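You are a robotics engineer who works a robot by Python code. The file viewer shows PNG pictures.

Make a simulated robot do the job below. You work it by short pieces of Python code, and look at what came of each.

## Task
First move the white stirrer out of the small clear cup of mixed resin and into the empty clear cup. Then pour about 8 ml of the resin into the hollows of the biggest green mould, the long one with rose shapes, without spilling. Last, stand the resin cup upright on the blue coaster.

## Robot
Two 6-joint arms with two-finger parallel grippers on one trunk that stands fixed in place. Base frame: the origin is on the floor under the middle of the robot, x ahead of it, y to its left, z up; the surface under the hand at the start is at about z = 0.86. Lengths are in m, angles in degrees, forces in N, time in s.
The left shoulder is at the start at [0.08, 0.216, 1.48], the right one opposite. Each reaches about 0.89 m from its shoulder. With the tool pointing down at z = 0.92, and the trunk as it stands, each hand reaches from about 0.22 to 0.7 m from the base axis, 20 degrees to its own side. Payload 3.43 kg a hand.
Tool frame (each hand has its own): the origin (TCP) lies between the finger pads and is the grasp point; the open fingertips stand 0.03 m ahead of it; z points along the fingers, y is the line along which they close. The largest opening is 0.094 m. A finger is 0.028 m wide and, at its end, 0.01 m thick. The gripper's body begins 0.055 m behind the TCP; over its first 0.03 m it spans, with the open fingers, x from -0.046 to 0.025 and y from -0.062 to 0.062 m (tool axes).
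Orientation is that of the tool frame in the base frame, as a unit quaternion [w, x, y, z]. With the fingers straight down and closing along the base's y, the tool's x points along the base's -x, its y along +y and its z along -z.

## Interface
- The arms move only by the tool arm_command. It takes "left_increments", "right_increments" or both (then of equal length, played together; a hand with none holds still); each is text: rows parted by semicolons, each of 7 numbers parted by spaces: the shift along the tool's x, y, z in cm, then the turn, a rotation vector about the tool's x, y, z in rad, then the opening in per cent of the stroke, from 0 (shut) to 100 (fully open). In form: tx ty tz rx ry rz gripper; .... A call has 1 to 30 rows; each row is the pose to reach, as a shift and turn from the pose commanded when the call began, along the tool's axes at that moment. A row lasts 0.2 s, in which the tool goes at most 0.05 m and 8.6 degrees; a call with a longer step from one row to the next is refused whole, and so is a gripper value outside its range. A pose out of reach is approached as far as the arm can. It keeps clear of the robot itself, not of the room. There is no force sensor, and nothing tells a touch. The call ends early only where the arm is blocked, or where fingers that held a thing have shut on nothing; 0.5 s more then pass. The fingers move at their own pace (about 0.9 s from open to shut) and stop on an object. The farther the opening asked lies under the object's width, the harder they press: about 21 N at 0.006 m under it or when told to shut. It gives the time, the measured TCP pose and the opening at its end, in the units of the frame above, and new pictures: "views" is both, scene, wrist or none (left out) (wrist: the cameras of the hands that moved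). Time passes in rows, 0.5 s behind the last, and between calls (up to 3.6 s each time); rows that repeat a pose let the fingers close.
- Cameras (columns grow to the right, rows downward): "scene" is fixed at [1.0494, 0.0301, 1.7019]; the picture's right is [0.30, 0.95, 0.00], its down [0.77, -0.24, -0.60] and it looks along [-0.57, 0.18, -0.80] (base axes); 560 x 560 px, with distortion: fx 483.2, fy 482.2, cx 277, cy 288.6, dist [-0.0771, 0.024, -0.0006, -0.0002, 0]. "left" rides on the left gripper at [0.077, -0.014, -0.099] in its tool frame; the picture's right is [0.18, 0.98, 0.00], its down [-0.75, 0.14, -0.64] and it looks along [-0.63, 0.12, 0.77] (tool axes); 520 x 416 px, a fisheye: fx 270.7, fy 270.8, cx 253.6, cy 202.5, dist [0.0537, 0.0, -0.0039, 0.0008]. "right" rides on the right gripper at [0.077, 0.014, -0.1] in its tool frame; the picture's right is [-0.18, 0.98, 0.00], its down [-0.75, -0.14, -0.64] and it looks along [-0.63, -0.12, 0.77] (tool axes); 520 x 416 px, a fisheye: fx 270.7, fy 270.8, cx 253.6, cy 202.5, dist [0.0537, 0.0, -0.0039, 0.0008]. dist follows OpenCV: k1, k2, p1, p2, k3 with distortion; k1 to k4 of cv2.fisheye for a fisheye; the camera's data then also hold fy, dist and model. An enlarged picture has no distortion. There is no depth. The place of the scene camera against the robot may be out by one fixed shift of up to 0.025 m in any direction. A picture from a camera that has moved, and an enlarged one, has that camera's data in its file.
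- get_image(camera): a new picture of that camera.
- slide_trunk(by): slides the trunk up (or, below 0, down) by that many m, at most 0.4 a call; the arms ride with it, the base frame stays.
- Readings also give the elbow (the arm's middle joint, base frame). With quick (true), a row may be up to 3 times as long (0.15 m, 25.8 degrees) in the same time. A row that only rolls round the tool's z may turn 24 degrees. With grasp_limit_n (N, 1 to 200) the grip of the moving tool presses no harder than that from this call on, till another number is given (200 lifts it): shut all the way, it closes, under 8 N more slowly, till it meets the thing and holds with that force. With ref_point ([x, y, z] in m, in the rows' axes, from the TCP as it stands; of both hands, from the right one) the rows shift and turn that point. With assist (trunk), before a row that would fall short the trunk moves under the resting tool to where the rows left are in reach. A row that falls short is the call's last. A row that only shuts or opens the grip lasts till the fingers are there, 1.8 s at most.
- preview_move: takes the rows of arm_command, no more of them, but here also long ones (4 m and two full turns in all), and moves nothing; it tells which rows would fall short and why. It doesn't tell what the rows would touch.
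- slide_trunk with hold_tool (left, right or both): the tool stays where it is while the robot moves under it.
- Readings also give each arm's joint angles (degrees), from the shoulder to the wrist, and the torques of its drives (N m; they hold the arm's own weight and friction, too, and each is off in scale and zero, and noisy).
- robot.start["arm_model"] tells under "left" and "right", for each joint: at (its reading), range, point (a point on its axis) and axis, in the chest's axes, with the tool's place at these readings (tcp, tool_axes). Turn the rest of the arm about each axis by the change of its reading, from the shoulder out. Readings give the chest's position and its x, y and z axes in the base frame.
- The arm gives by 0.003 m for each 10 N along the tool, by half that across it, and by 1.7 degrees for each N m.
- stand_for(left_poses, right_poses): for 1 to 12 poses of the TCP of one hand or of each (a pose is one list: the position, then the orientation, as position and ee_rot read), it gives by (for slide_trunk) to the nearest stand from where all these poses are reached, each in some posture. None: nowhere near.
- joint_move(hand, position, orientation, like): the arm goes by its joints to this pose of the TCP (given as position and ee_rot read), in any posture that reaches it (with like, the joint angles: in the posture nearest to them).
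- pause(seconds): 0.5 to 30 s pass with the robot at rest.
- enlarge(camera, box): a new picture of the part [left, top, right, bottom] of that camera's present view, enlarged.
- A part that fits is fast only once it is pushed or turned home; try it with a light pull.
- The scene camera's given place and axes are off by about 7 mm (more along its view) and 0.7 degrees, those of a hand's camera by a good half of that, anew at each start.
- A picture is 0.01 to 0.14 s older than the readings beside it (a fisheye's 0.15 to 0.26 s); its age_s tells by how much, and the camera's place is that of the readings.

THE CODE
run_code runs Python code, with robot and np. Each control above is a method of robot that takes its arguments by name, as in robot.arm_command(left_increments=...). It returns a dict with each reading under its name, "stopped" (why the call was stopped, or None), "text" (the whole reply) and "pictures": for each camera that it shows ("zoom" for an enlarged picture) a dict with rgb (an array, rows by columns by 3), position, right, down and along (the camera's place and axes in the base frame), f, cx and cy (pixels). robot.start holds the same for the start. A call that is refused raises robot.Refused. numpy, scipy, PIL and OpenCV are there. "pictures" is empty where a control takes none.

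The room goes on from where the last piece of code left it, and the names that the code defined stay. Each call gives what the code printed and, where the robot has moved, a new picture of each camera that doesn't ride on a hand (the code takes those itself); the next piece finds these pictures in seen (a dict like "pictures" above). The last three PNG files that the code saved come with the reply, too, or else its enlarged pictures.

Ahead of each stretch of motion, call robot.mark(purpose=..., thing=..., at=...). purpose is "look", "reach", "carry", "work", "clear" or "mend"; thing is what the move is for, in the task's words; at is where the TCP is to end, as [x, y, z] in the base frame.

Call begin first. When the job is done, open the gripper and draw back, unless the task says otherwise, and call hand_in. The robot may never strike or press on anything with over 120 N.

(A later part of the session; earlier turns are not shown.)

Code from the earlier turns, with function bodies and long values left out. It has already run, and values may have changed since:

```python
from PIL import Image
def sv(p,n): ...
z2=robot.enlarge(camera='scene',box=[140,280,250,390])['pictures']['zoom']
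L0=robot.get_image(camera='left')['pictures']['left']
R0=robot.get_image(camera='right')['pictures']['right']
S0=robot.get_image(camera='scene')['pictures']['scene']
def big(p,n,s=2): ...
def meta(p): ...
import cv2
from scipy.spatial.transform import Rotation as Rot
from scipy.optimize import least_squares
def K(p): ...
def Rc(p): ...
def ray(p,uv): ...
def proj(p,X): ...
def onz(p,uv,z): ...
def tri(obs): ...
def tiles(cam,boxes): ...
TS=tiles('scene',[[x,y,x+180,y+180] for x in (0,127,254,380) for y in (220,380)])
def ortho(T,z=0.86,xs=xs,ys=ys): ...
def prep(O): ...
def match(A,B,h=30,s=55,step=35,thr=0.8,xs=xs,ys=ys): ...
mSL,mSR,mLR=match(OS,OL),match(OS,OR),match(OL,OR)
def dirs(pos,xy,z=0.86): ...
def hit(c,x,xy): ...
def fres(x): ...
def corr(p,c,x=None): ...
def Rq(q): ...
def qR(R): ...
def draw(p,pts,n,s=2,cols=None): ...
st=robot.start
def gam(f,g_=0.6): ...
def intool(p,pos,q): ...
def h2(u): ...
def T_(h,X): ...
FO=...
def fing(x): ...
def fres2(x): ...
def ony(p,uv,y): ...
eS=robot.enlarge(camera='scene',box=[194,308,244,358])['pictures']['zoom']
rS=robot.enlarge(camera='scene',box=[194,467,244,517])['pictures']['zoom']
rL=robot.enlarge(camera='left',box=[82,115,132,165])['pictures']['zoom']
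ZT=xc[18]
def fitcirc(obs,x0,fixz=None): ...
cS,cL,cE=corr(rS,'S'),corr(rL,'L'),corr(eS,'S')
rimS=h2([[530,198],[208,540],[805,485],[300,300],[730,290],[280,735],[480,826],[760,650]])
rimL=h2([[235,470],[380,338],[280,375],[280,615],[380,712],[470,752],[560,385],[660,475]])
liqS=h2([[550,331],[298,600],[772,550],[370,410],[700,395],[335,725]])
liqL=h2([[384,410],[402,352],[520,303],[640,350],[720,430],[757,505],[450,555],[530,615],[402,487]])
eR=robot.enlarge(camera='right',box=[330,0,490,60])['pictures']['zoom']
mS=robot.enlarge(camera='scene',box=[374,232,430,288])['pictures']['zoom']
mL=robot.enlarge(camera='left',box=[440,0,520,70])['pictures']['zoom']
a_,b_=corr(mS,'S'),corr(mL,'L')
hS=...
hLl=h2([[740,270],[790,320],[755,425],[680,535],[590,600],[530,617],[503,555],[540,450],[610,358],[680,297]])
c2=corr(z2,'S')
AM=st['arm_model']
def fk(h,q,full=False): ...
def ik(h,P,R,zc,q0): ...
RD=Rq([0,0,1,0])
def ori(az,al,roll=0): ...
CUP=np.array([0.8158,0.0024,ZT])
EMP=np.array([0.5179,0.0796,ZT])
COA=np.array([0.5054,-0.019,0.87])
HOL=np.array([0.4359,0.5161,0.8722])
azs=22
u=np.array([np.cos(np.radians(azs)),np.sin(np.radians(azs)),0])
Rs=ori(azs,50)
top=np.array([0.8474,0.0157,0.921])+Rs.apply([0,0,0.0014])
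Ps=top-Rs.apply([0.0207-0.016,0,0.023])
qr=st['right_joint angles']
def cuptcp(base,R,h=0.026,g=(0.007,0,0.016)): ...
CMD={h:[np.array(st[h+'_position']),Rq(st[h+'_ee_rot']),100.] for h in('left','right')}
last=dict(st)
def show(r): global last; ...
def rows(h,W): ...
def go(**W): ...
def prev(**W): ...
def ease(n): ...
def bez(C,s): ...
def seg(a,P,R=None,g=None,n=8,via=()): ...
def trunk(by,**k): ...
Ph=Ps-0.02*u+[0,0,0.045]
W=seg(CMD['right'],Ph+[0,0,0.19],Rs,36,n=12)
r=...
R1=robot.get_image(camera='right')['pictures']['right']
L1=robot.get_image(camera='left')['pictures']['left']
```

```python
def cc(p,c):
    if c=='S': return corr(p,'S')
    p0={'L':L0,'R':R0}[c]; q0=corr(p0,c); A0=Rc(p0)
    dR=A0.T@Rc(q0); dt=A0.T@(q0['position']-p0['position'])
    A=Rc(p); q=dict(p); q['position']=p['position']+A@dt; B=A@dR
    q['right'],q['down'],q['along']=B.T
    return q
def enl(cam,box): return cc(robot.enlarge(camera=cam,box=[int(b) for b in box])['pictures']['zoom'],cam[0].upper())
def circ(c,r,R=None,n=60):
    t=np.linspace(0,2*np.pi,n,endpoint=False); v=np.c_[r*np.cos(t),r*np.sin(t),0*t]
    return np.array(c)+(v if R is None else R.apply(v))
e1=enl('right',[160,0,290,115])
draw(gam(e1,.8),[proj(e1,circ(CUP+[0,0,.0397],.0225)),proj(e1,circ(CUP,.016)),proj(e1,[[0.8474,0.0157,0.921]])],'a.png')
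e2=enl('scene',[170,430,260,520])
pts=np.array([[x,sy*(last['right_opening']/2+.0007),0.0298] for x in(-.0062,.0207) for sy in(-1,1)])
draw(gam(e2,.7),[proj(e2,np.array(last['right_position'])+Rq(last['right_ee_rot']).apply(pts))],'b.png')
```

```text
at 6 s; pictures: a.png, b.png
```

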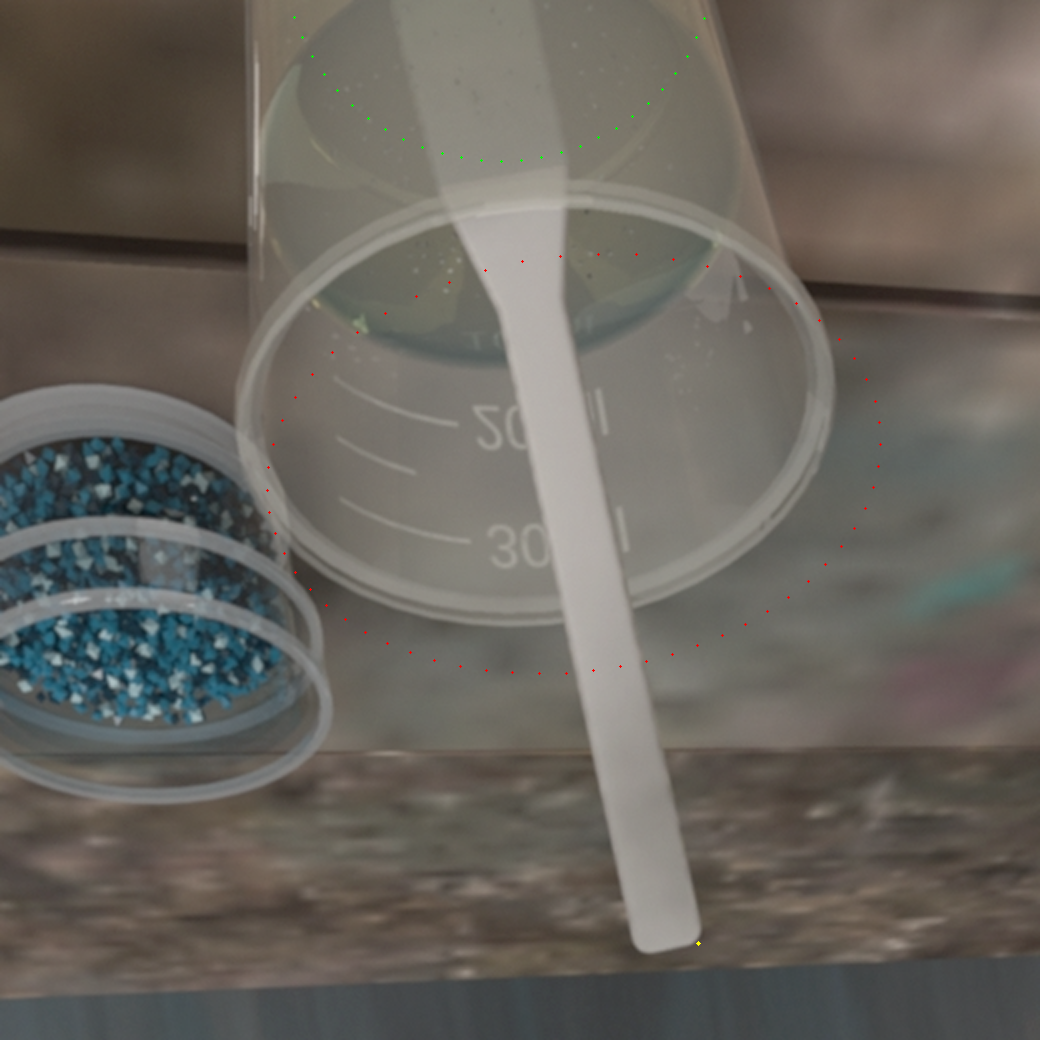

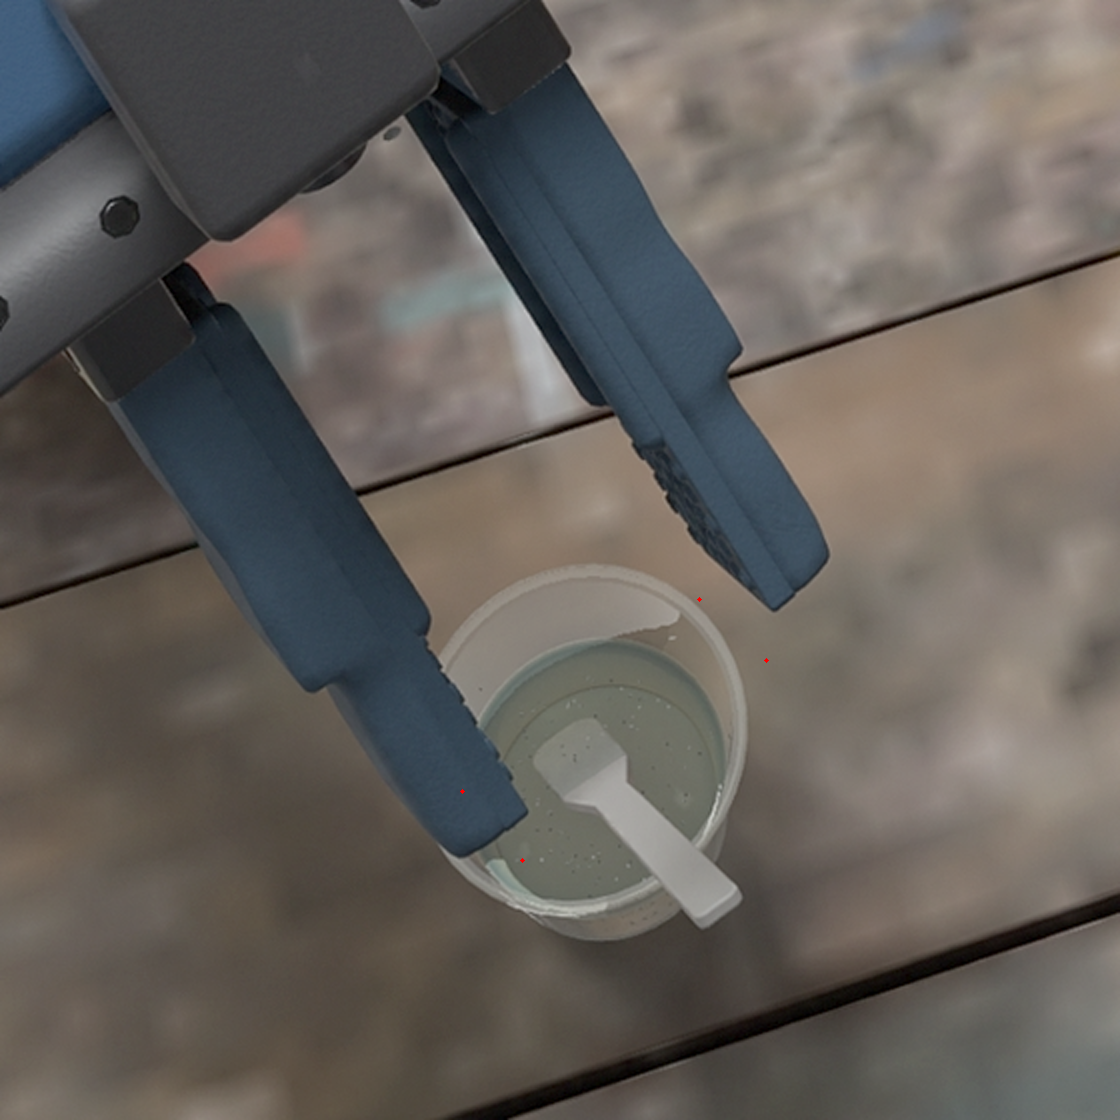

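```python
s1=dict(last)
TL1=tiles('left',[[x,y,x+160,y+160] for x in (0,120,240,360) for y in (0,90)])
TR1=tiles('right',[[x,0,x+130,110] for x in (0,100,200,300,390)])
xs2=np.arange(0.45,1.02,0.0008); ys2=np.arange(-0.3,0.55,0.0008)
OS2=ortho([cc(p,'S') for p in TS],ZT,xs2,ys2); OL1=ortho([cc(p,'L') for p in TL1],ZT,xs2,ys2); OR1=ortho([cc(p,'R') for p in TR1],ZT,xs2,ys2)
mL1=match(OS2,OL1,s=30,xs=xs2,ys=ys2); mR1=match(OS2,OR1,h=22,s=35,step=18,thr=.75,xs=xs2,ys=ys2)
print(len(mL1),len(mR1)); print(np.c_[mL1[:,:2],mL1[:,2:]-mL1[:,:2]][::12]); print(np.c_[mR1[:,:2],mR1[:,2:]-mR1[:,:2]][::5])
Image.fromarray(np.vstack([OS2[300:],OR1[300:]])).save('a.png')
f3=robot.enlarge(camera='scene',box=[268,315,358,405])['pictures']['zoom']
pts=np.array([[x,sy*(.0477),0.0298] for x in(-.0062,.0207) for sy in(-1,1)])
draw(gam(f3,.6),[proj(cc(f3,'S'),np.array(last['left_position'])+Rq(last['left_ee_rot']).apply(pts))],'b.png')
f4=robot.enlarge(camera='right',box=[170,85,330,245])['pictures']['zoom']
pts=np.array([[x,sy*(last['right_opening']/2+.0007),0.0298] for x in(-.0062,.0207) for sy in(-1,1)])
draw(gam(f4,.5),[proj(cc(f4,'R'),np.array(last['right_position'])+Rq(last['right_ee_rot']).apply(pts))],'c.png')
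print(meta(intool(f4,last['right_position'],last['right_ee_rot'])))
```

```text
147 262
[[ 0.53    0.256  -0.0001  0.0005]
 [ 0.558   0.424  -0.0004  0.0004]
 [ 0.586   0.34   -0.0005  0.0005]
 [ 0.614   0.116  -0.0005  0.001 ]
 [ 0.614   0.48   -0.0003  0.0003]
 [ 0.642   0.228  -0.0005  0.0006]
 [ 0.67   -0.024  -0.0012  0.002 ]
 [ 0.67    0.312  -0.0008  0.0004]
 [ 0.698   0.032  -0.0011  0.0015]
 [ 0.698   0.424  -0.0006  0.0004]
 [ 0.726   0.228  -0.0008  0.0004]
 [ 0.754  -0.024  -0.0015  0.0019]
 [ 0.782   0.48   -0.0005  0.0005]]
[[ 0.6548  0.1784  0.0097  0.0181]
 [ 0.6692  0.02    0.0136 -0.015 ]
 [ 0.6836 -0.0376  0.004   0.0169]
 [ 0.6836  0.3224  0.0031  0.0014]
 [ 0.698   0.2504 -0.02    0.024 ]
 [ 0.7124 -0.0952 -0.0136  0.0219]
 [ 0.7124  0.5096  0.0056 -0.0057]
 [ 0.7412 -0.124  -0.0273 -0.0255]
 [ 0.7412  0.1928  0.0008 -0.012 ]
 [ 0.7556  0.092  -0.0003 -0.007 ]
 [ 0.7556  0.164  -0.0001 -0.0106]
 [ 0.77   -0.1672 -0.0264 -0.0182]
 [ 0.77    0.1496 -0.0003 -0.0101]
 [ 0.77    0.2216 -0.0003 -0.0135]
 [ 0.7844 -0.052  -0.0014 -0.0008]
 [ 0.7844  0.1496 -0.0013 -0.0103]
 [ 0.7844  0.2216 -0.001  -0.014 ]
 [ 0.7844  0.4376 -0.0008 -0.0256]
 [ 0.7988 -0.0808 -0.0019  0.0009]
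 [ 0.7988  0.1208 -0.002  -0.0084]
 [ 0.7988  0.1928 -0.002  -0.0117]
 [ 0.7988  0.4088 -0.0019 -0.0238]
 [ 0.8132 -0.2248 -0.0153 -0.0263]
 [ 0.8132 -0.052  -0.0029 -0.0011]
 [ 0.8132  0.1352 -0.0029 -0.0091]
 [ 0.8132  0.2072 -0.0025 -0.0129]
 [ 0.8132  0.4088 -0.0026 -0.0237]
 [ 0.8276 -0.2392 -0.0187 -0.0255]
 [ 0.8276 -0.0808 -0.0041  0.001 ]
 [ 0.8276  0.092  -0.0039 -0.0068]
 [ 0.8276  0.164  -0.0038 -0.0107]
 [ 0.8276  0.4376 -0.0046 -0.0254]
 [ 0.842  -0.0952 -0.0047  0.0015]
 [ 0.842   0.092  -0.0045 -0.0073]
 [ 0.8564 -0.0808 -0.0049  0.0005]
 [ 0.8564  0.1496 -0.0046 -0.0098]
 [ 0.8708  0.0632 -0.0052 -0.0042]
 [ 0.8708  0.1352 -0.0048 -0.0095]
 [ 0.8708  0.4376 -0.0051 -0.025 ]
 [ 0.8852  0.1208 -0.0062 -0.0085]
 [ 0.8852  0.4088 -0.0063 -0.0249]
 [ 0.8996  0.0776 -0.0062 -0.0067]
 [ 0.8996  0.1496 -0.0063 -0.01  ]
 [ 0.8996  0.4664 -0.0073 -0.0269]
 [ 0.914   0.1208 -0.007  -0.0087]
 [ 0.914   0.4376 -0.0079 -0.0256]
 [ 0.9284  0.1352 -0.0074 -0.0096]
 [ 0.9284  0.4664 -0.0088 -0.0269]
 [ 0.9428  0.4664 -0.009  -0.0265]
 [ 0.9716  0.4232 -0.0103 -0.0237]
 [ 0.986   0.2648 -0.0101 -0.0159]
 [ 1.0004  0.308  -0.0111 -0.0195]
 [ 1.0004  0.4664 -0.0118 -0.0269]]
{'position': array([ 0.079 ,  0.0154, -0.0977]), 'right': array([-0.1854,  0.9827,  0.0002]), 'down': array([-0.7525, -0.1419, -0.6431]), 'along': array([-0.6319, -0.1194,  0.7658]), 'f': 811.2, 'cx': 272.2, 'cy': 385.2, 'age_s': 0.176}
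at 6 s; pictures: a.png, b.png, c.png
```

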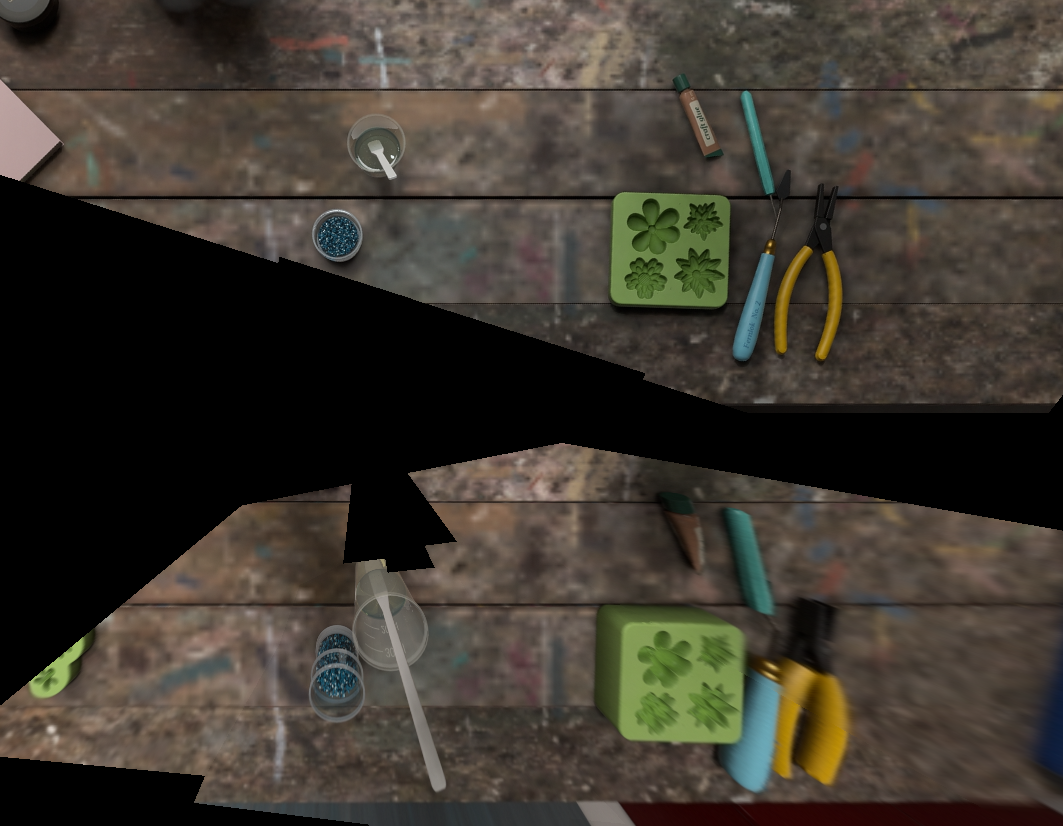

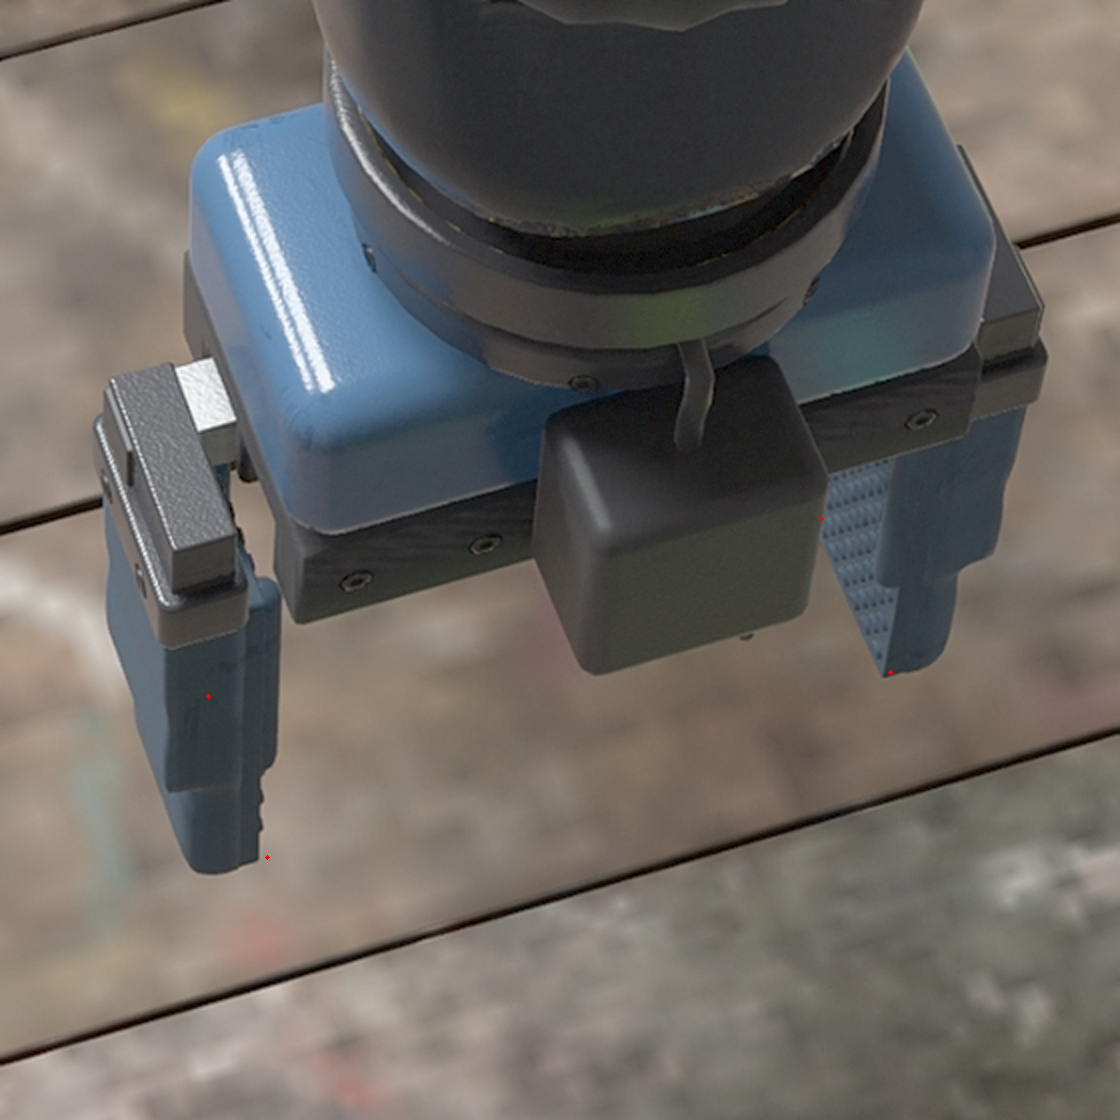

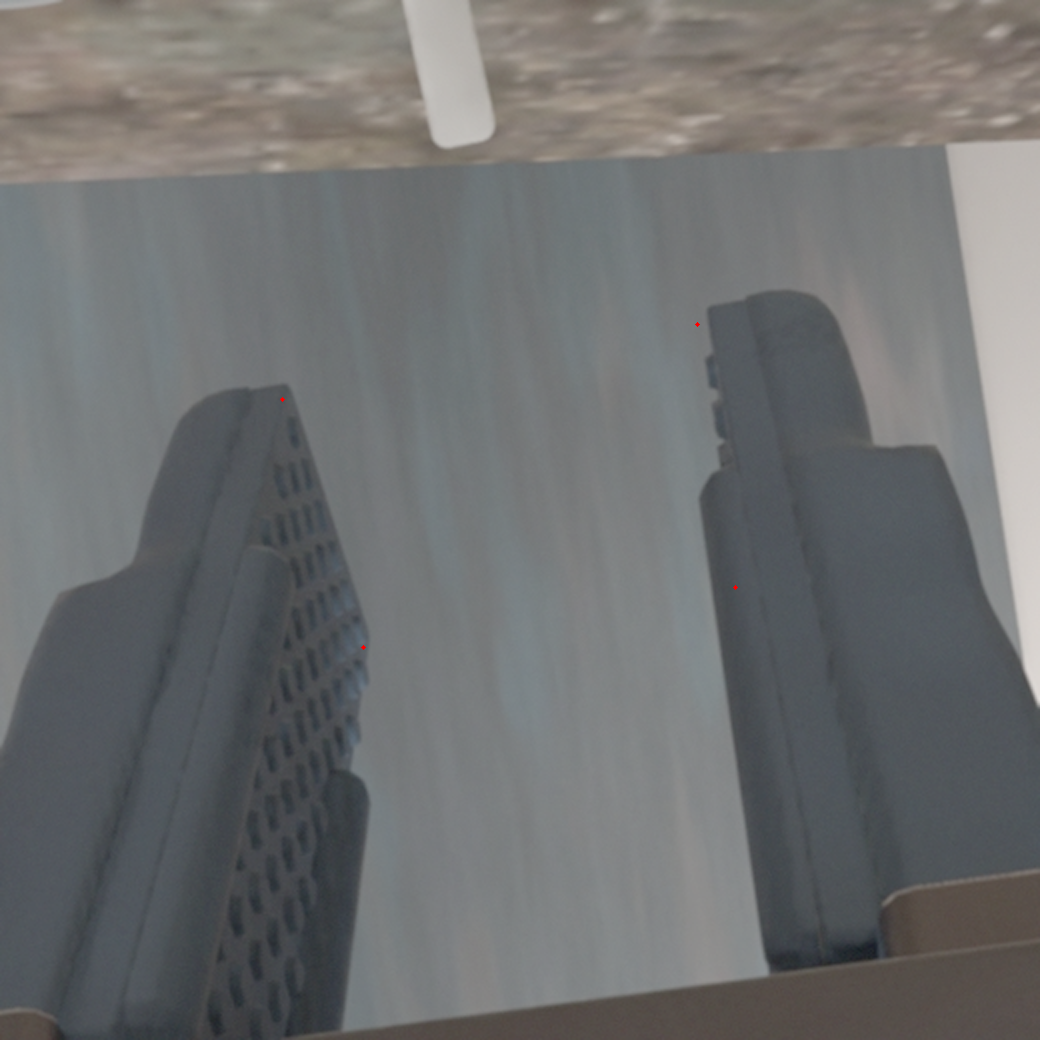

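```python
def camrays(pc,xy,z):  # rays in camera frame from ortho matches
    return dirs(pc['position'],xy,z)@Rc(pc)
def pr(p,u): return (ray(p,u)@Rc(p))
# frames: name -> (cam, raw picture, reading)
FR={'S':('S',S0,None),'L0':('L',L0,st),'R0':('R',R0,st),'L1':('L',L1,s1),'R1':('R',R1,s1)}
def robustH(m,t=0.0015):
    H,i=cv2.findHomography(m[:,:2],m[:,2:],cv2.RANSAC,t); return m[i.ravel()>0]
MT=[]
for a,b,m,pa,pb,z in(('S','L0',mSL,S0,L0,.86),('S','R0',mSR,S0,R0,.86),('L0','R0',mLR,L0,R0,.86),('S','L1',mL1,cc(S0,'S'),cc(L1,'L'),ZT),('S','R1',mR1,cc(S0,'S'),cc(R1,'R'),ZT)):
    m=robustH(m); print(a,b,len(m)); MT.append((a,b,camrays(pa,m[:,:2],z),camrays(pb,m[:,2:],z)))
# finger corner obs: (frame seeing, frame of the hand, cam ray, ix, sy)
FC=[({'S':'S','L':'L0','R':'R0'}[c],h[0].upper()+'0',pr(p,h2(uu))[0],ix,sy) for h,c,p,uu,ix,sy in FO]
FC+=[('S','R1',pr(e2,h2((777,611)))[0],0,1),('S','R1',pr(e2,h2((527,813)))[0],0,-1),('S','L1',pr(f3,h2((258,861)))[0],0,-1),('S','L1',pr(f3,h2((886,678)))[0],0,1),
('R1','R1',pr(f4,h2((288,384)))[0],1,-1),('R1','R1',pr(f4,h2((708,307)))[0],1,1),('R1','R1',pr(f4,h2((369,638)))[0],0,-1)]
HN={'L':'left','R':'right'}
def unit(A):
    U,_,V=np.linalg.svd(A); return U@V
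def model(x):
    out={}; k=23
    for n,(c,p,rd) in FR.items():
        o={'S':0,'L':6,'R':12}[c]; A=unit(Rc(p)); pos=p['position']+A@x[o:o+3]; B=A@Rot.from_rotvec(x[o+3:o+6]).as_matrix()
        if rd is None: out[n]=(pos,B); continue
        T=np.array(rd[HN[c]+'_position']); E=Rot.from_rotvec(x[k+3:k+6]).as_matrix(); d=x[k:k+3]; k+=6
        out[n]=(T+d+E@(pos-T),E@B,T+d,E@Rq(rd[HN[c]+'_ee_rot']).as_matrix(),rd[HN[c]+'_opening'])
    return out
def parts(x):
    M=model(x); r1=[];r2=[]
    def H(n,d):
        d=d@M[n][1].T; p=M[n][0]; return (p+d*((x[18]-p[2])/d[:,2])[:,None])[:,:2]
    for a,b,da,db in MT: r1.append((H(a,da)-H(b,db)).ravel())
    for s_,hn,d,ix,sy in FC:
        X=M[hn][2]+M[hn][3]@np.array([x[19+ix],sy*(M[hn][4]/2+x[21]),x[22]]); r2.append(np.cross(X-M[s_][0],M[s_][1]@d))
    return r1,np.array(r2)
def F(x):
    r1,r2=parts(x); r=np.concatenate(r1)/0.001; r=np.sign(r)*np.sqrt(np.log1p(r**2))
    sig=np.array([.015]*3+[.015]*3+([.005]*3+[.007]*3)*2); nh=len(FR)-1
    return np.r_[r,r2.ravel()/.0004,x[:18]/sig,(x[18]-.86)/.005,(x[21]-.0007)/.001,(x[22]-.03)/.001,x[23:]/np.tile([.0007]*3+[.0015]*3,nh)]
x0=np.zeros(23+6*(len(FR)-1)); x0[18:23]=[.86,-.01,.017,.0007,.03]
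sol=least_squares(F,x0,x_scale=0.01); XB=sol.x
def rep(x):
    print(x[:6],x[6:12],x[12:18],x[18:23],x[23:].reshape(-1,6),sep='\n'); r1,r2=parts(x); print([round(float(np.median(np.abs(r))),5) for r in r1],np.linalg.norm(r2,axis=1))
rep(XB); print(sol.cost, np.sqrt(np.diag(np.linalg.inv(sol.jac.T@sol.jac)))[:23])
```

```text
S L0 288
S R0 191
L0 R0 169
S L1 147
S R1 213
[ 0.0093  0.0042 -0.0096  0.0246 -0.0069  0.0033]
[-0.0002  0.0032  0.0077  0.0016 -0.0013 -0.0051]
[ 0.0017  0.0047  0.0007  0.0038 -0.0031  0.0038]
[ 0.8597 -0.0122  0.015   0.0009  0.03  ]
[[-0.      0.0002  0.0005  0.0007 -0.0003 -0.0003]
 [-0.0004 -0.0001 -0.0011 -0.0011  0.0002 -0.0001]
 [ 0.0006 -0.0004  0.0005 -0.001   0.0004  0.0004]
 [-0.0002  0.0003  0.0001  0.001   0.0005  0.0005]]
[0.0002, 0.00018, 0.0001, 0.0001, 0.00024] [0.0003 0.0004 0.0004 0.0005 0.     0.0004 0.0003 0.0002 0.0004 0.0001 0.0006 0.0006 0.0008 0.0011 0.0008 0.0007 0.0007 0.0007 0.0007 0.0008 0.0005]
111.9845752477096 [0.0009 0.0011 0.0015 0.0008 0.0011 0.0011 0.0003 0.0009 0.0009 0.0012 0.0013 0.0014 0.0003 0.0009 0.0009 0.0011 0.0015 0.0011 0.0009 0.001  0.001  0.0001
 0.0007]
at 6 s; pictures: none, as the robot has not moved
```

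```python
def F2(x): return np.r_[F(x),(x[19]+x[20])/0.0005]
sol=least_squares(F2,XB,x_scale=0.01); XB=sol.x; rep(XB); print(sol.cost)
def uncorr_old(q,c):
    # undo the earlier correction on an enlarged picture
    p0={'S':S0,'R':R1}[c]; g=dict(q)
    for k in('position','right','down','along'): g[k]=p0[k]
    return g
e1r=uncorr_old(e1,'R'); e2r=uncorr_old(e2,'S')
def cc(p,c,frame=None):
    q=dict(p)
    if frame: M=model(XB)[frame]; q['position']=M[0]; B=M[1]
    else:
        o={'S':0,'L':6,'R':12}[c]; A=unit(Rc(p)); q['position']=p['position']+A@XB[o:o+3]; B=A@Rot.from_rotvec(XB[o+3:o+6]).as_matrix()
    q['right'],q['down'],q['along']=B.T
    return q
ZT=XB[18]
cS,cL,cE,cR=cc(rS,'S'),cc(rL,'L','L0'),cc(eS,'S'),cc(e1r,'R','R1')
rimR=h2([[235,415],[560,178],[835,385],[510,626],[330,250],[750,235],[760,535],[340,588]])
print('rim',fitcirc([(cS,rimS),(cL,rimL),(cR,rimR)],[.82,0,.9,.02]))
print('liq',fitcirc([(cS,liqS),(cL,liqL),(cR,h2([[262,170],[330,315],[480,367],[620,335],[700,268],[743,140],[300,62]]))],[.82,0,.88,.018]))
t1=tri([(cS,h2((720,838))),(cR,h2((638,957)))]);t2=tri([(cS,h2((792,778))),(cR,h2((703,942)))]);print(t1,t2)
n1=tri([(cS,h2((537,630))),(cR,h2((499,315)))]);n2=tri([(cS,h2((595,590))),(cR,h2((563,303)))]);print(n1,n2)
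top=(t1[0]+t2[0])/2; neck=(n1[0]+n2[0])/2; d=top-neck; print(top,np.degrees(np.arctan2(d[1],d[0])),np.degrees(np.arccos(d[2]/np.linalg.norm(d))))
print('empty',fitcirc([(cE,h2([[590,291],[323,520],[826,490],[560,720],[400,358],[750,348],[380,650],[770,628]])),(cc(eR,'R','R0'),h2([[620,94],[680,170],[640,315],[495,425],[430,340],[490,180],[570,392]]))],[.52,.07,.9,.02]))
print('coaster',fitcirc([(cc(z2,'S'),np.array([[54,345],[178,242],[277,320],[150,433],[90,278],[250,270],[245,395],[80,405]])),(cc(eR,'R','R0'),h2([[80,31],[170,85],[222,240],[190,420],[100,545],[10,590]]))],[.5,-.02,.87,.04]))
print('hollow',fitcirc([(cc(mS,'S'),hS),(cc(mL,'L','L0'),hLl)],[.44,.5,.872,.03]),tri([(cc(mS,'S'),h2((455,603))),(cc(mL,'L','L0'),h2((608,470)))]))
```

```text
[ 0.0096  0.005  -0.0097  0.0246 -0.007   0.0033]
[-0.0004  0.0042  0.0085  0.0016 -0.0013 -0.0051]
[ 0.0019  0.0056  0.0015  0.0037 -0.0031  0.0038]
[ 0.8602 -0.0135  0.0137  0.0009  0.0299]
[[-0.0001  0.0001  0.0005  0.0007 -0.0003 -0.0003]
 [-0.0004  0.0001 -0.0009 -0.0011  0.0002 -0.0001]
 [ 0.0004 -0.0004  0.0008 -0.001   0.0004  0.0004]
 [ 0.0001  0.0002 -0.0005  0.001   0.0005  0.0005]]
[0.0002, 0.00018, 0.0001, 0.0001, 0.00023] [0.0004 0.0004 0.0004 0.0005 0.     0.0004 0.0002 0.0002 0.0004 0.0001 0.0006 0.0006 0.0008 0.0011 0.0008 0.0007 0.0007 0.0007 0.0007 0.0008 0.0005]
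112.89937947891153
rim (array([0.823 , 0.0023, 0.8997, 0.0227]), 0.0007849197102465025)
liq (array([0.8229, 0.0023, 0.8806, 0.0179]), 0.000499107618206724)
(array([0.8572, 0.0129, 0.9252]), [8.595519605724425e-05, 8.595519605722235e-05]) (array([0.8548, 0.0188, 0.925 ]), [4.3602980884871015e-05, 4.3602980884946434e-05])
(array([0.8283, 0.0019, 0.8857]), [0.0001485990839588862, 0.00014859908395886521]) (array([0.8268, 0.0068, 0.8856]), [0.00012214051440104264, 0.00012214051440102473])
[0.856  0.0158 0.9251] 21.93572664725917 37.82982179709737
empty (array([0.5245, 0.0798, 0.9001, 0.0225]), 0.0005495366275312143)
coaster (array([ 0.512 , -0.019 ,  0.8694,  0.0441]), 0.001100337859833725)
hollow (array([0.4424, 0.5172, 0.8716, 0.0326]), 0.0012336092638631571) (array([0.4417, 0.5177, 0.8629]), [0.00010451947666042105, 0.00010451947666040726])
at 6 s; pictures: none, as the robot has not moved
```

```python
CUP=np.array([0.823,0.0023,ZT]); EMP=np.array([0.5245,0.0798,ZT]); COA=np.array([0.512,-0.019,0.8694]); HOL=np.array([0.4422,0.5173,0.8716])
Ps=top-Rs.apply([-0.007,0,0.0216]); print(Ps)
for h in CMD: CMD[h][0]=CMD[h][0]+[0,0,0.0012]
robot.mark(purpose='reach',thing='white stirrer',at=Ps.tolist())
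r=go(right=seg(CMD['right'],Ps,g=24,n=7))
e3=enl('right',[165,40,335,210]); e4=enl('scene',[180,450,270,540])
draw(gam(e3,.7),[proj(e3,circ(CUP+[0,0,.0395],.0226))],'a.png'); big(gam(e4,.7),'b.png')
```

```text
[0.8365 0.0079 0.9336]
t 7.3 stopped None chest [0.0008, 0.0004, 1.29]
left [0.6826, 0.2162, 0.9644] err [-0.0001  0.0011 -0.0001] [0. 0. 0.] open 0.0939 [0.0, 48.5, 0.0, 64.9, 0.0, -113.4, 0.0]
right [0.8371, 0.01, 0.9309] err [ 0.0006  0.0021 -0.0027] [-0.07 -0.01 -0.03] open 0.023 [-15.1, 54.1, 0.0, 34.5, 8.3, -39.1, -10.9]
at 7 s; pictures: scene, a.png, b.png
```

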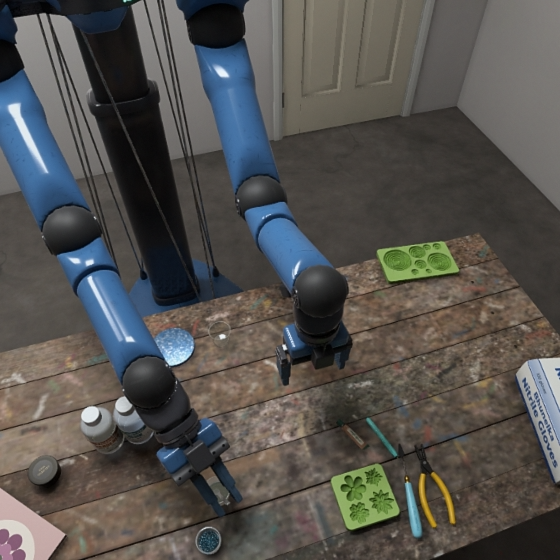

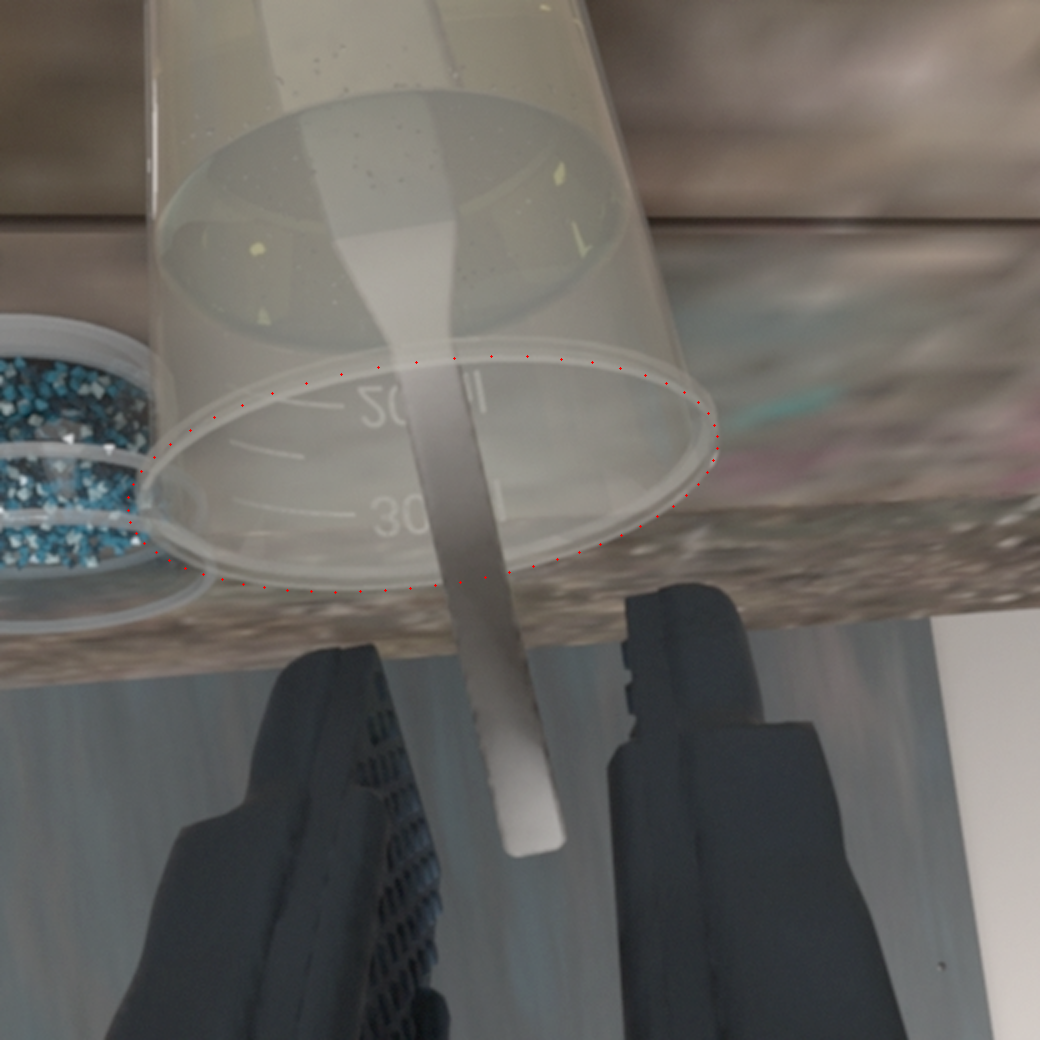

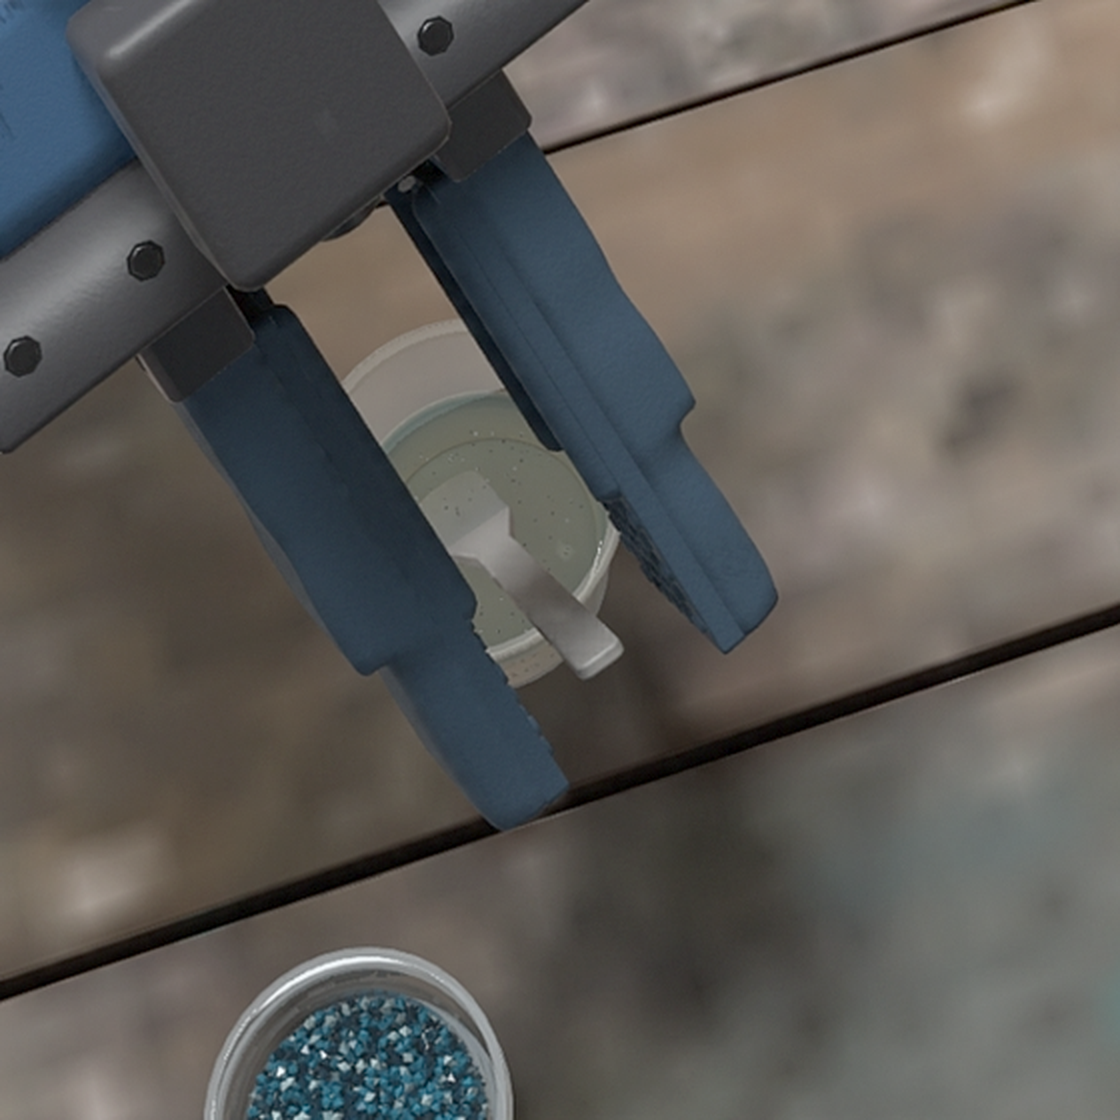

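```python
s2=dict(last)
e5=enl('right',[165,0,315,150]); big(gam(e5,.8),'c.png')
Pg=Ps+Rs.apply([0,-0.001,0])
r=robot.arm_command(right_increments=rows('right',[(Pg,Rs,16),(Pg,Rs,0)]),grasp_limit_n=10); CMD['right']=[Pg,Rs,0]; show(r)
e6=enl('right',[165,20,335,190]); e7=enl('scene',[180,450,270,540])
big(gam(e6,.7),'a.png'); big(gam(e7,.7),'b.png')
```

```text
t 9.6 stopped None chest [0.0006, 0.0004, 1.29]
left [0.6825, 0.2162, 0.9644] err [-0.0002  0.0011 -0.0001] [0. 0. 0.] open 0.0939 [0.0, 48.5, 0.0, 64.9, 0.0, -113.4, 0.0]
right [0.8375, 0.0077, 0.9301] err [ 0.0006  0.0007 -0.0035] [-0.19  0.07 -0.07] open 0.0057 [-15.0, 54.4, 0.0, 33.8, 8.6, -38.8, -11.3]
at 10 s; pictures: scene, c.png, a.png, b.png
```

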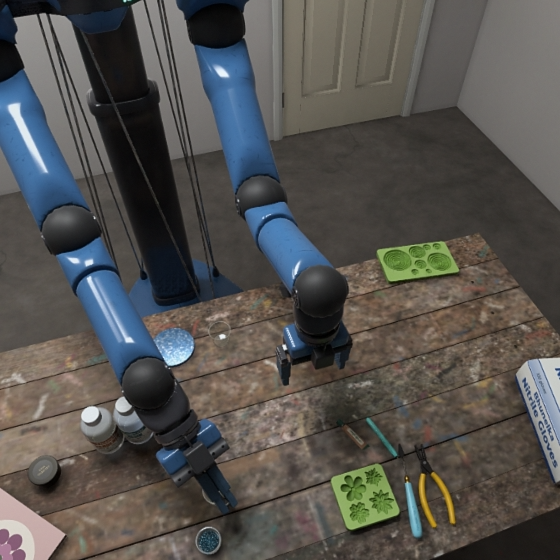

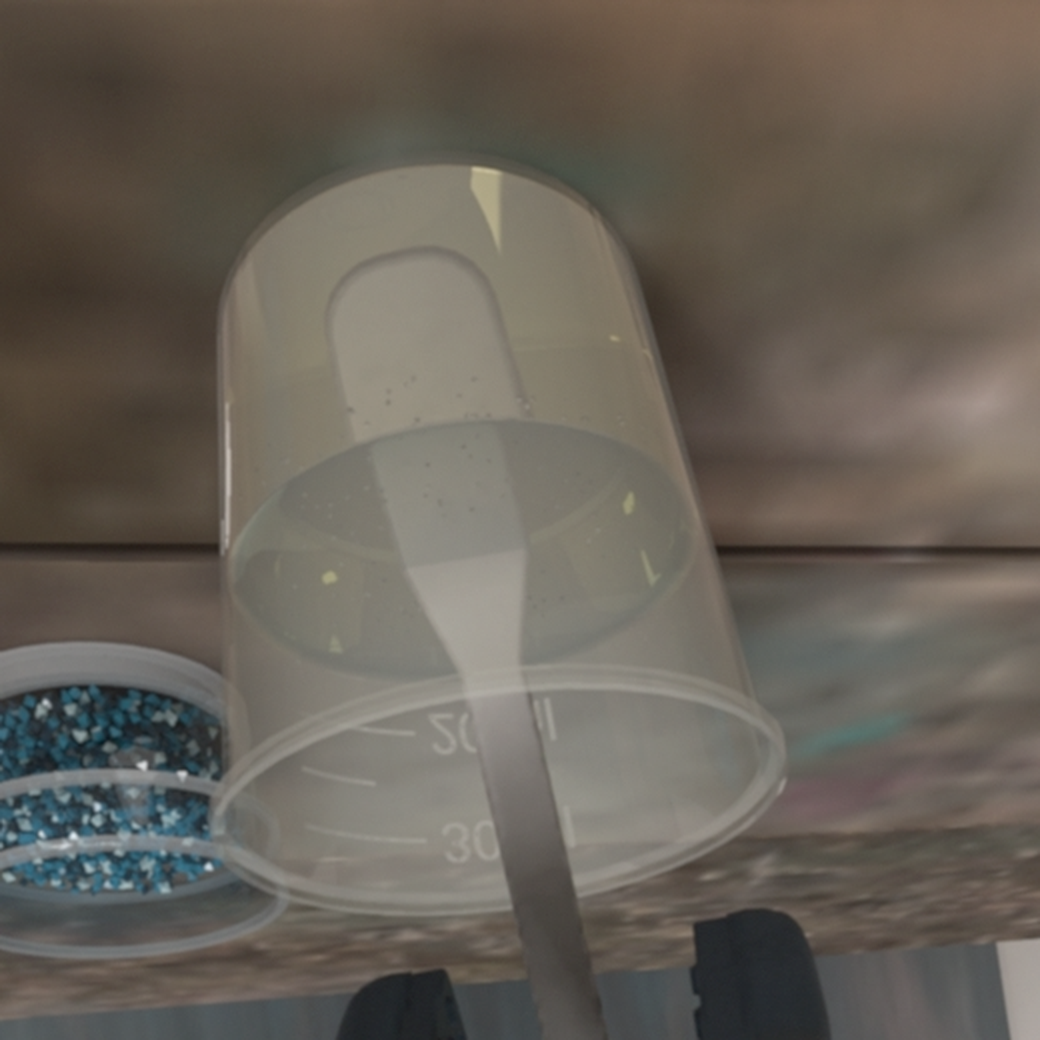

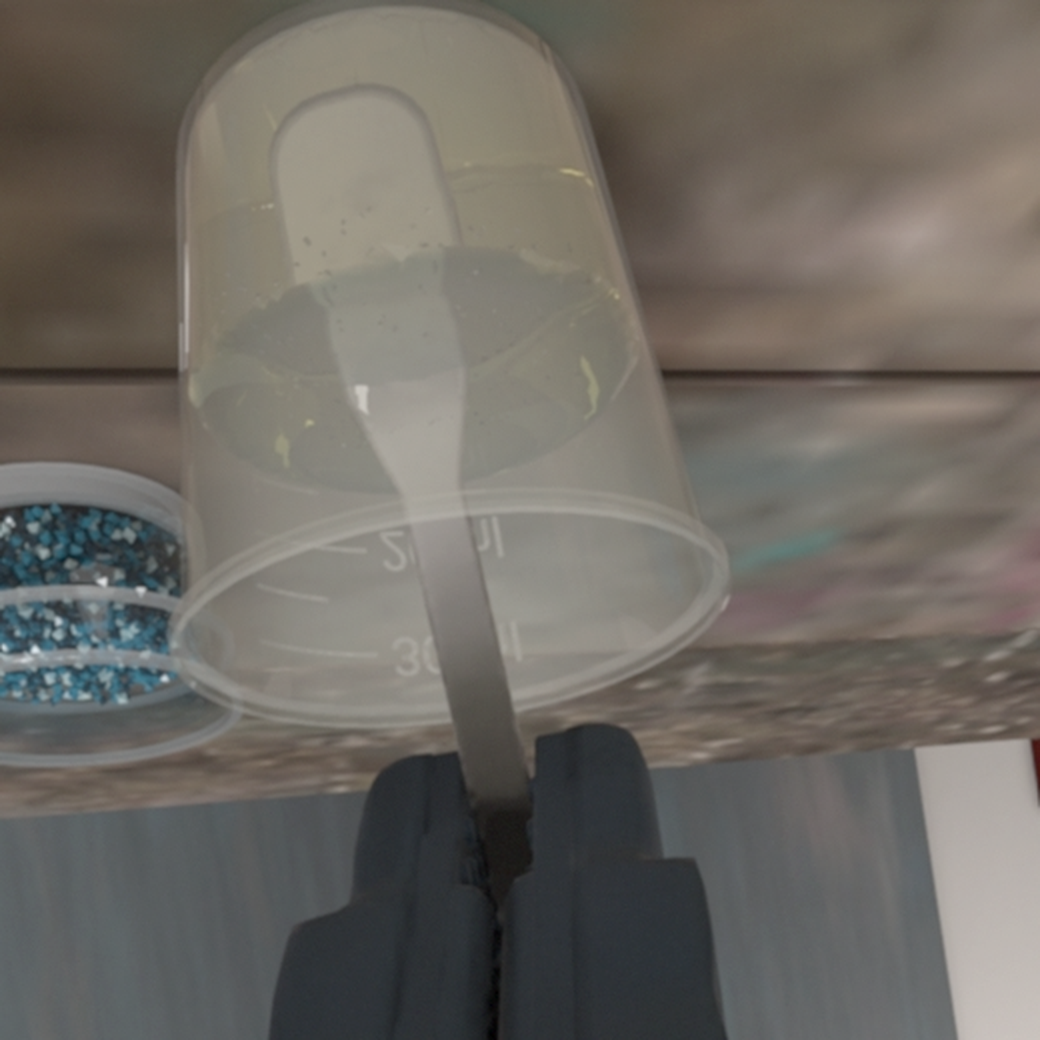

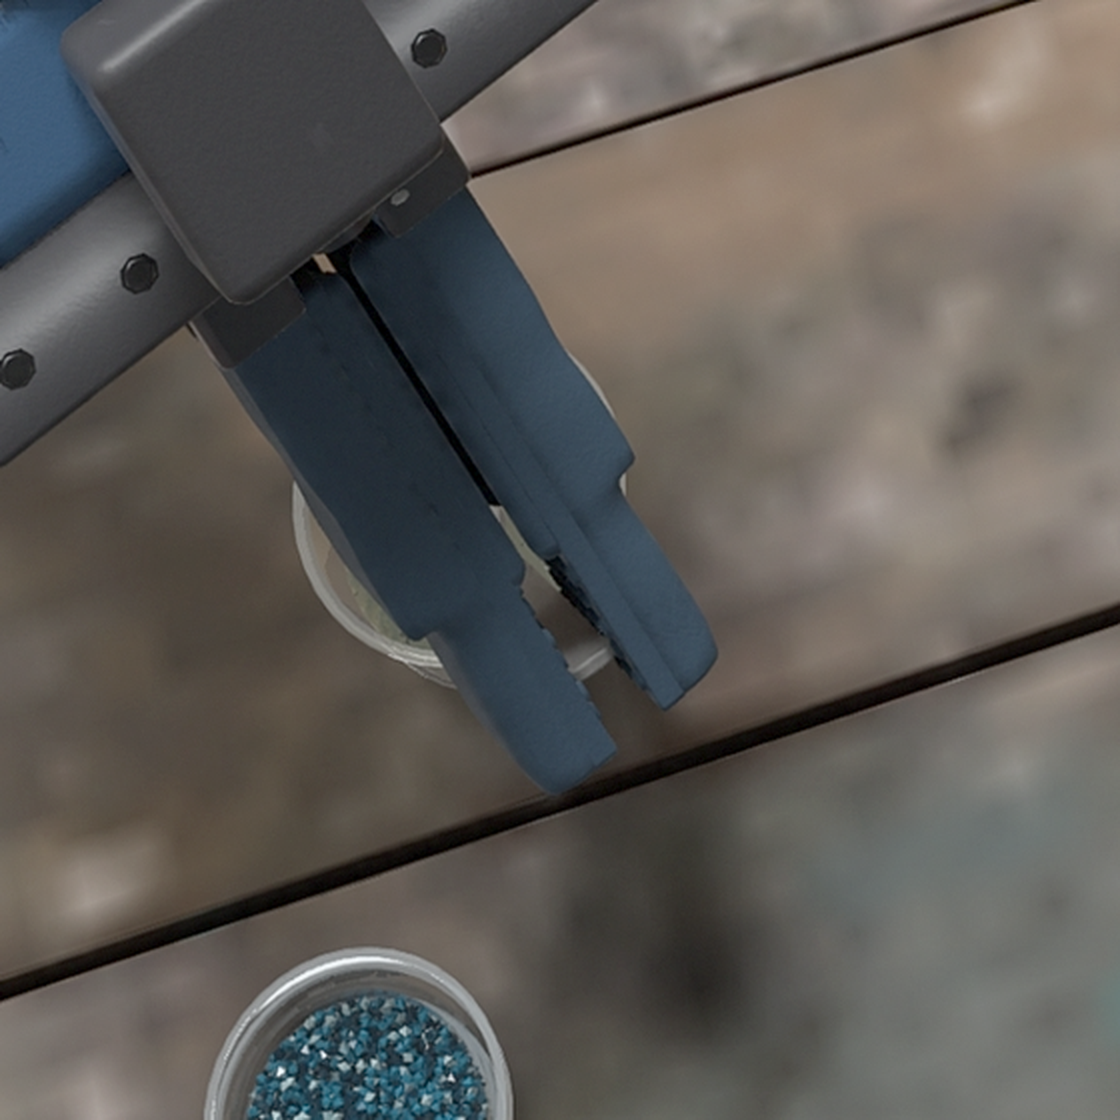

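```python
sg=dict(last)
Pl=Pg+0.008*u+[0,0,0.056]
robot.mark(purpose='carry',thing='white stirrer',at=(Pg+EMP-CUP).tolist())
r=go(right=seg(CMD['right'],Pl,n=9))
e8=enl('right',[150,0,330,170]); e9=enl('scene',[180,450,270,540])
big(gam(e8,.7),'a.png'); big(gam(e9,.7),'b.png')
```

```text
t 12.3 stopped None chest [0.0007, 0.0004, 1.29]
left [0.6825, 0.2162, 0.9644] err [-0.0002  0.0011 -0.0001] [0. 0. 0.] open 0.0939 [0.0, 48.5, 0.0, 64.9, 0.0, -113.4, 0.0]
right [0.8457, 0.0074, 0.9865] err [ 0.0014 -0.0026 -0.0031] [-0.19  0.07 -0.07] open 0.0057 [-15.0, 55.9, 0.0, 41.0, 7.3, -47.4, -9.6]
at 13 s; pictures: scene, a.png, b.png
```

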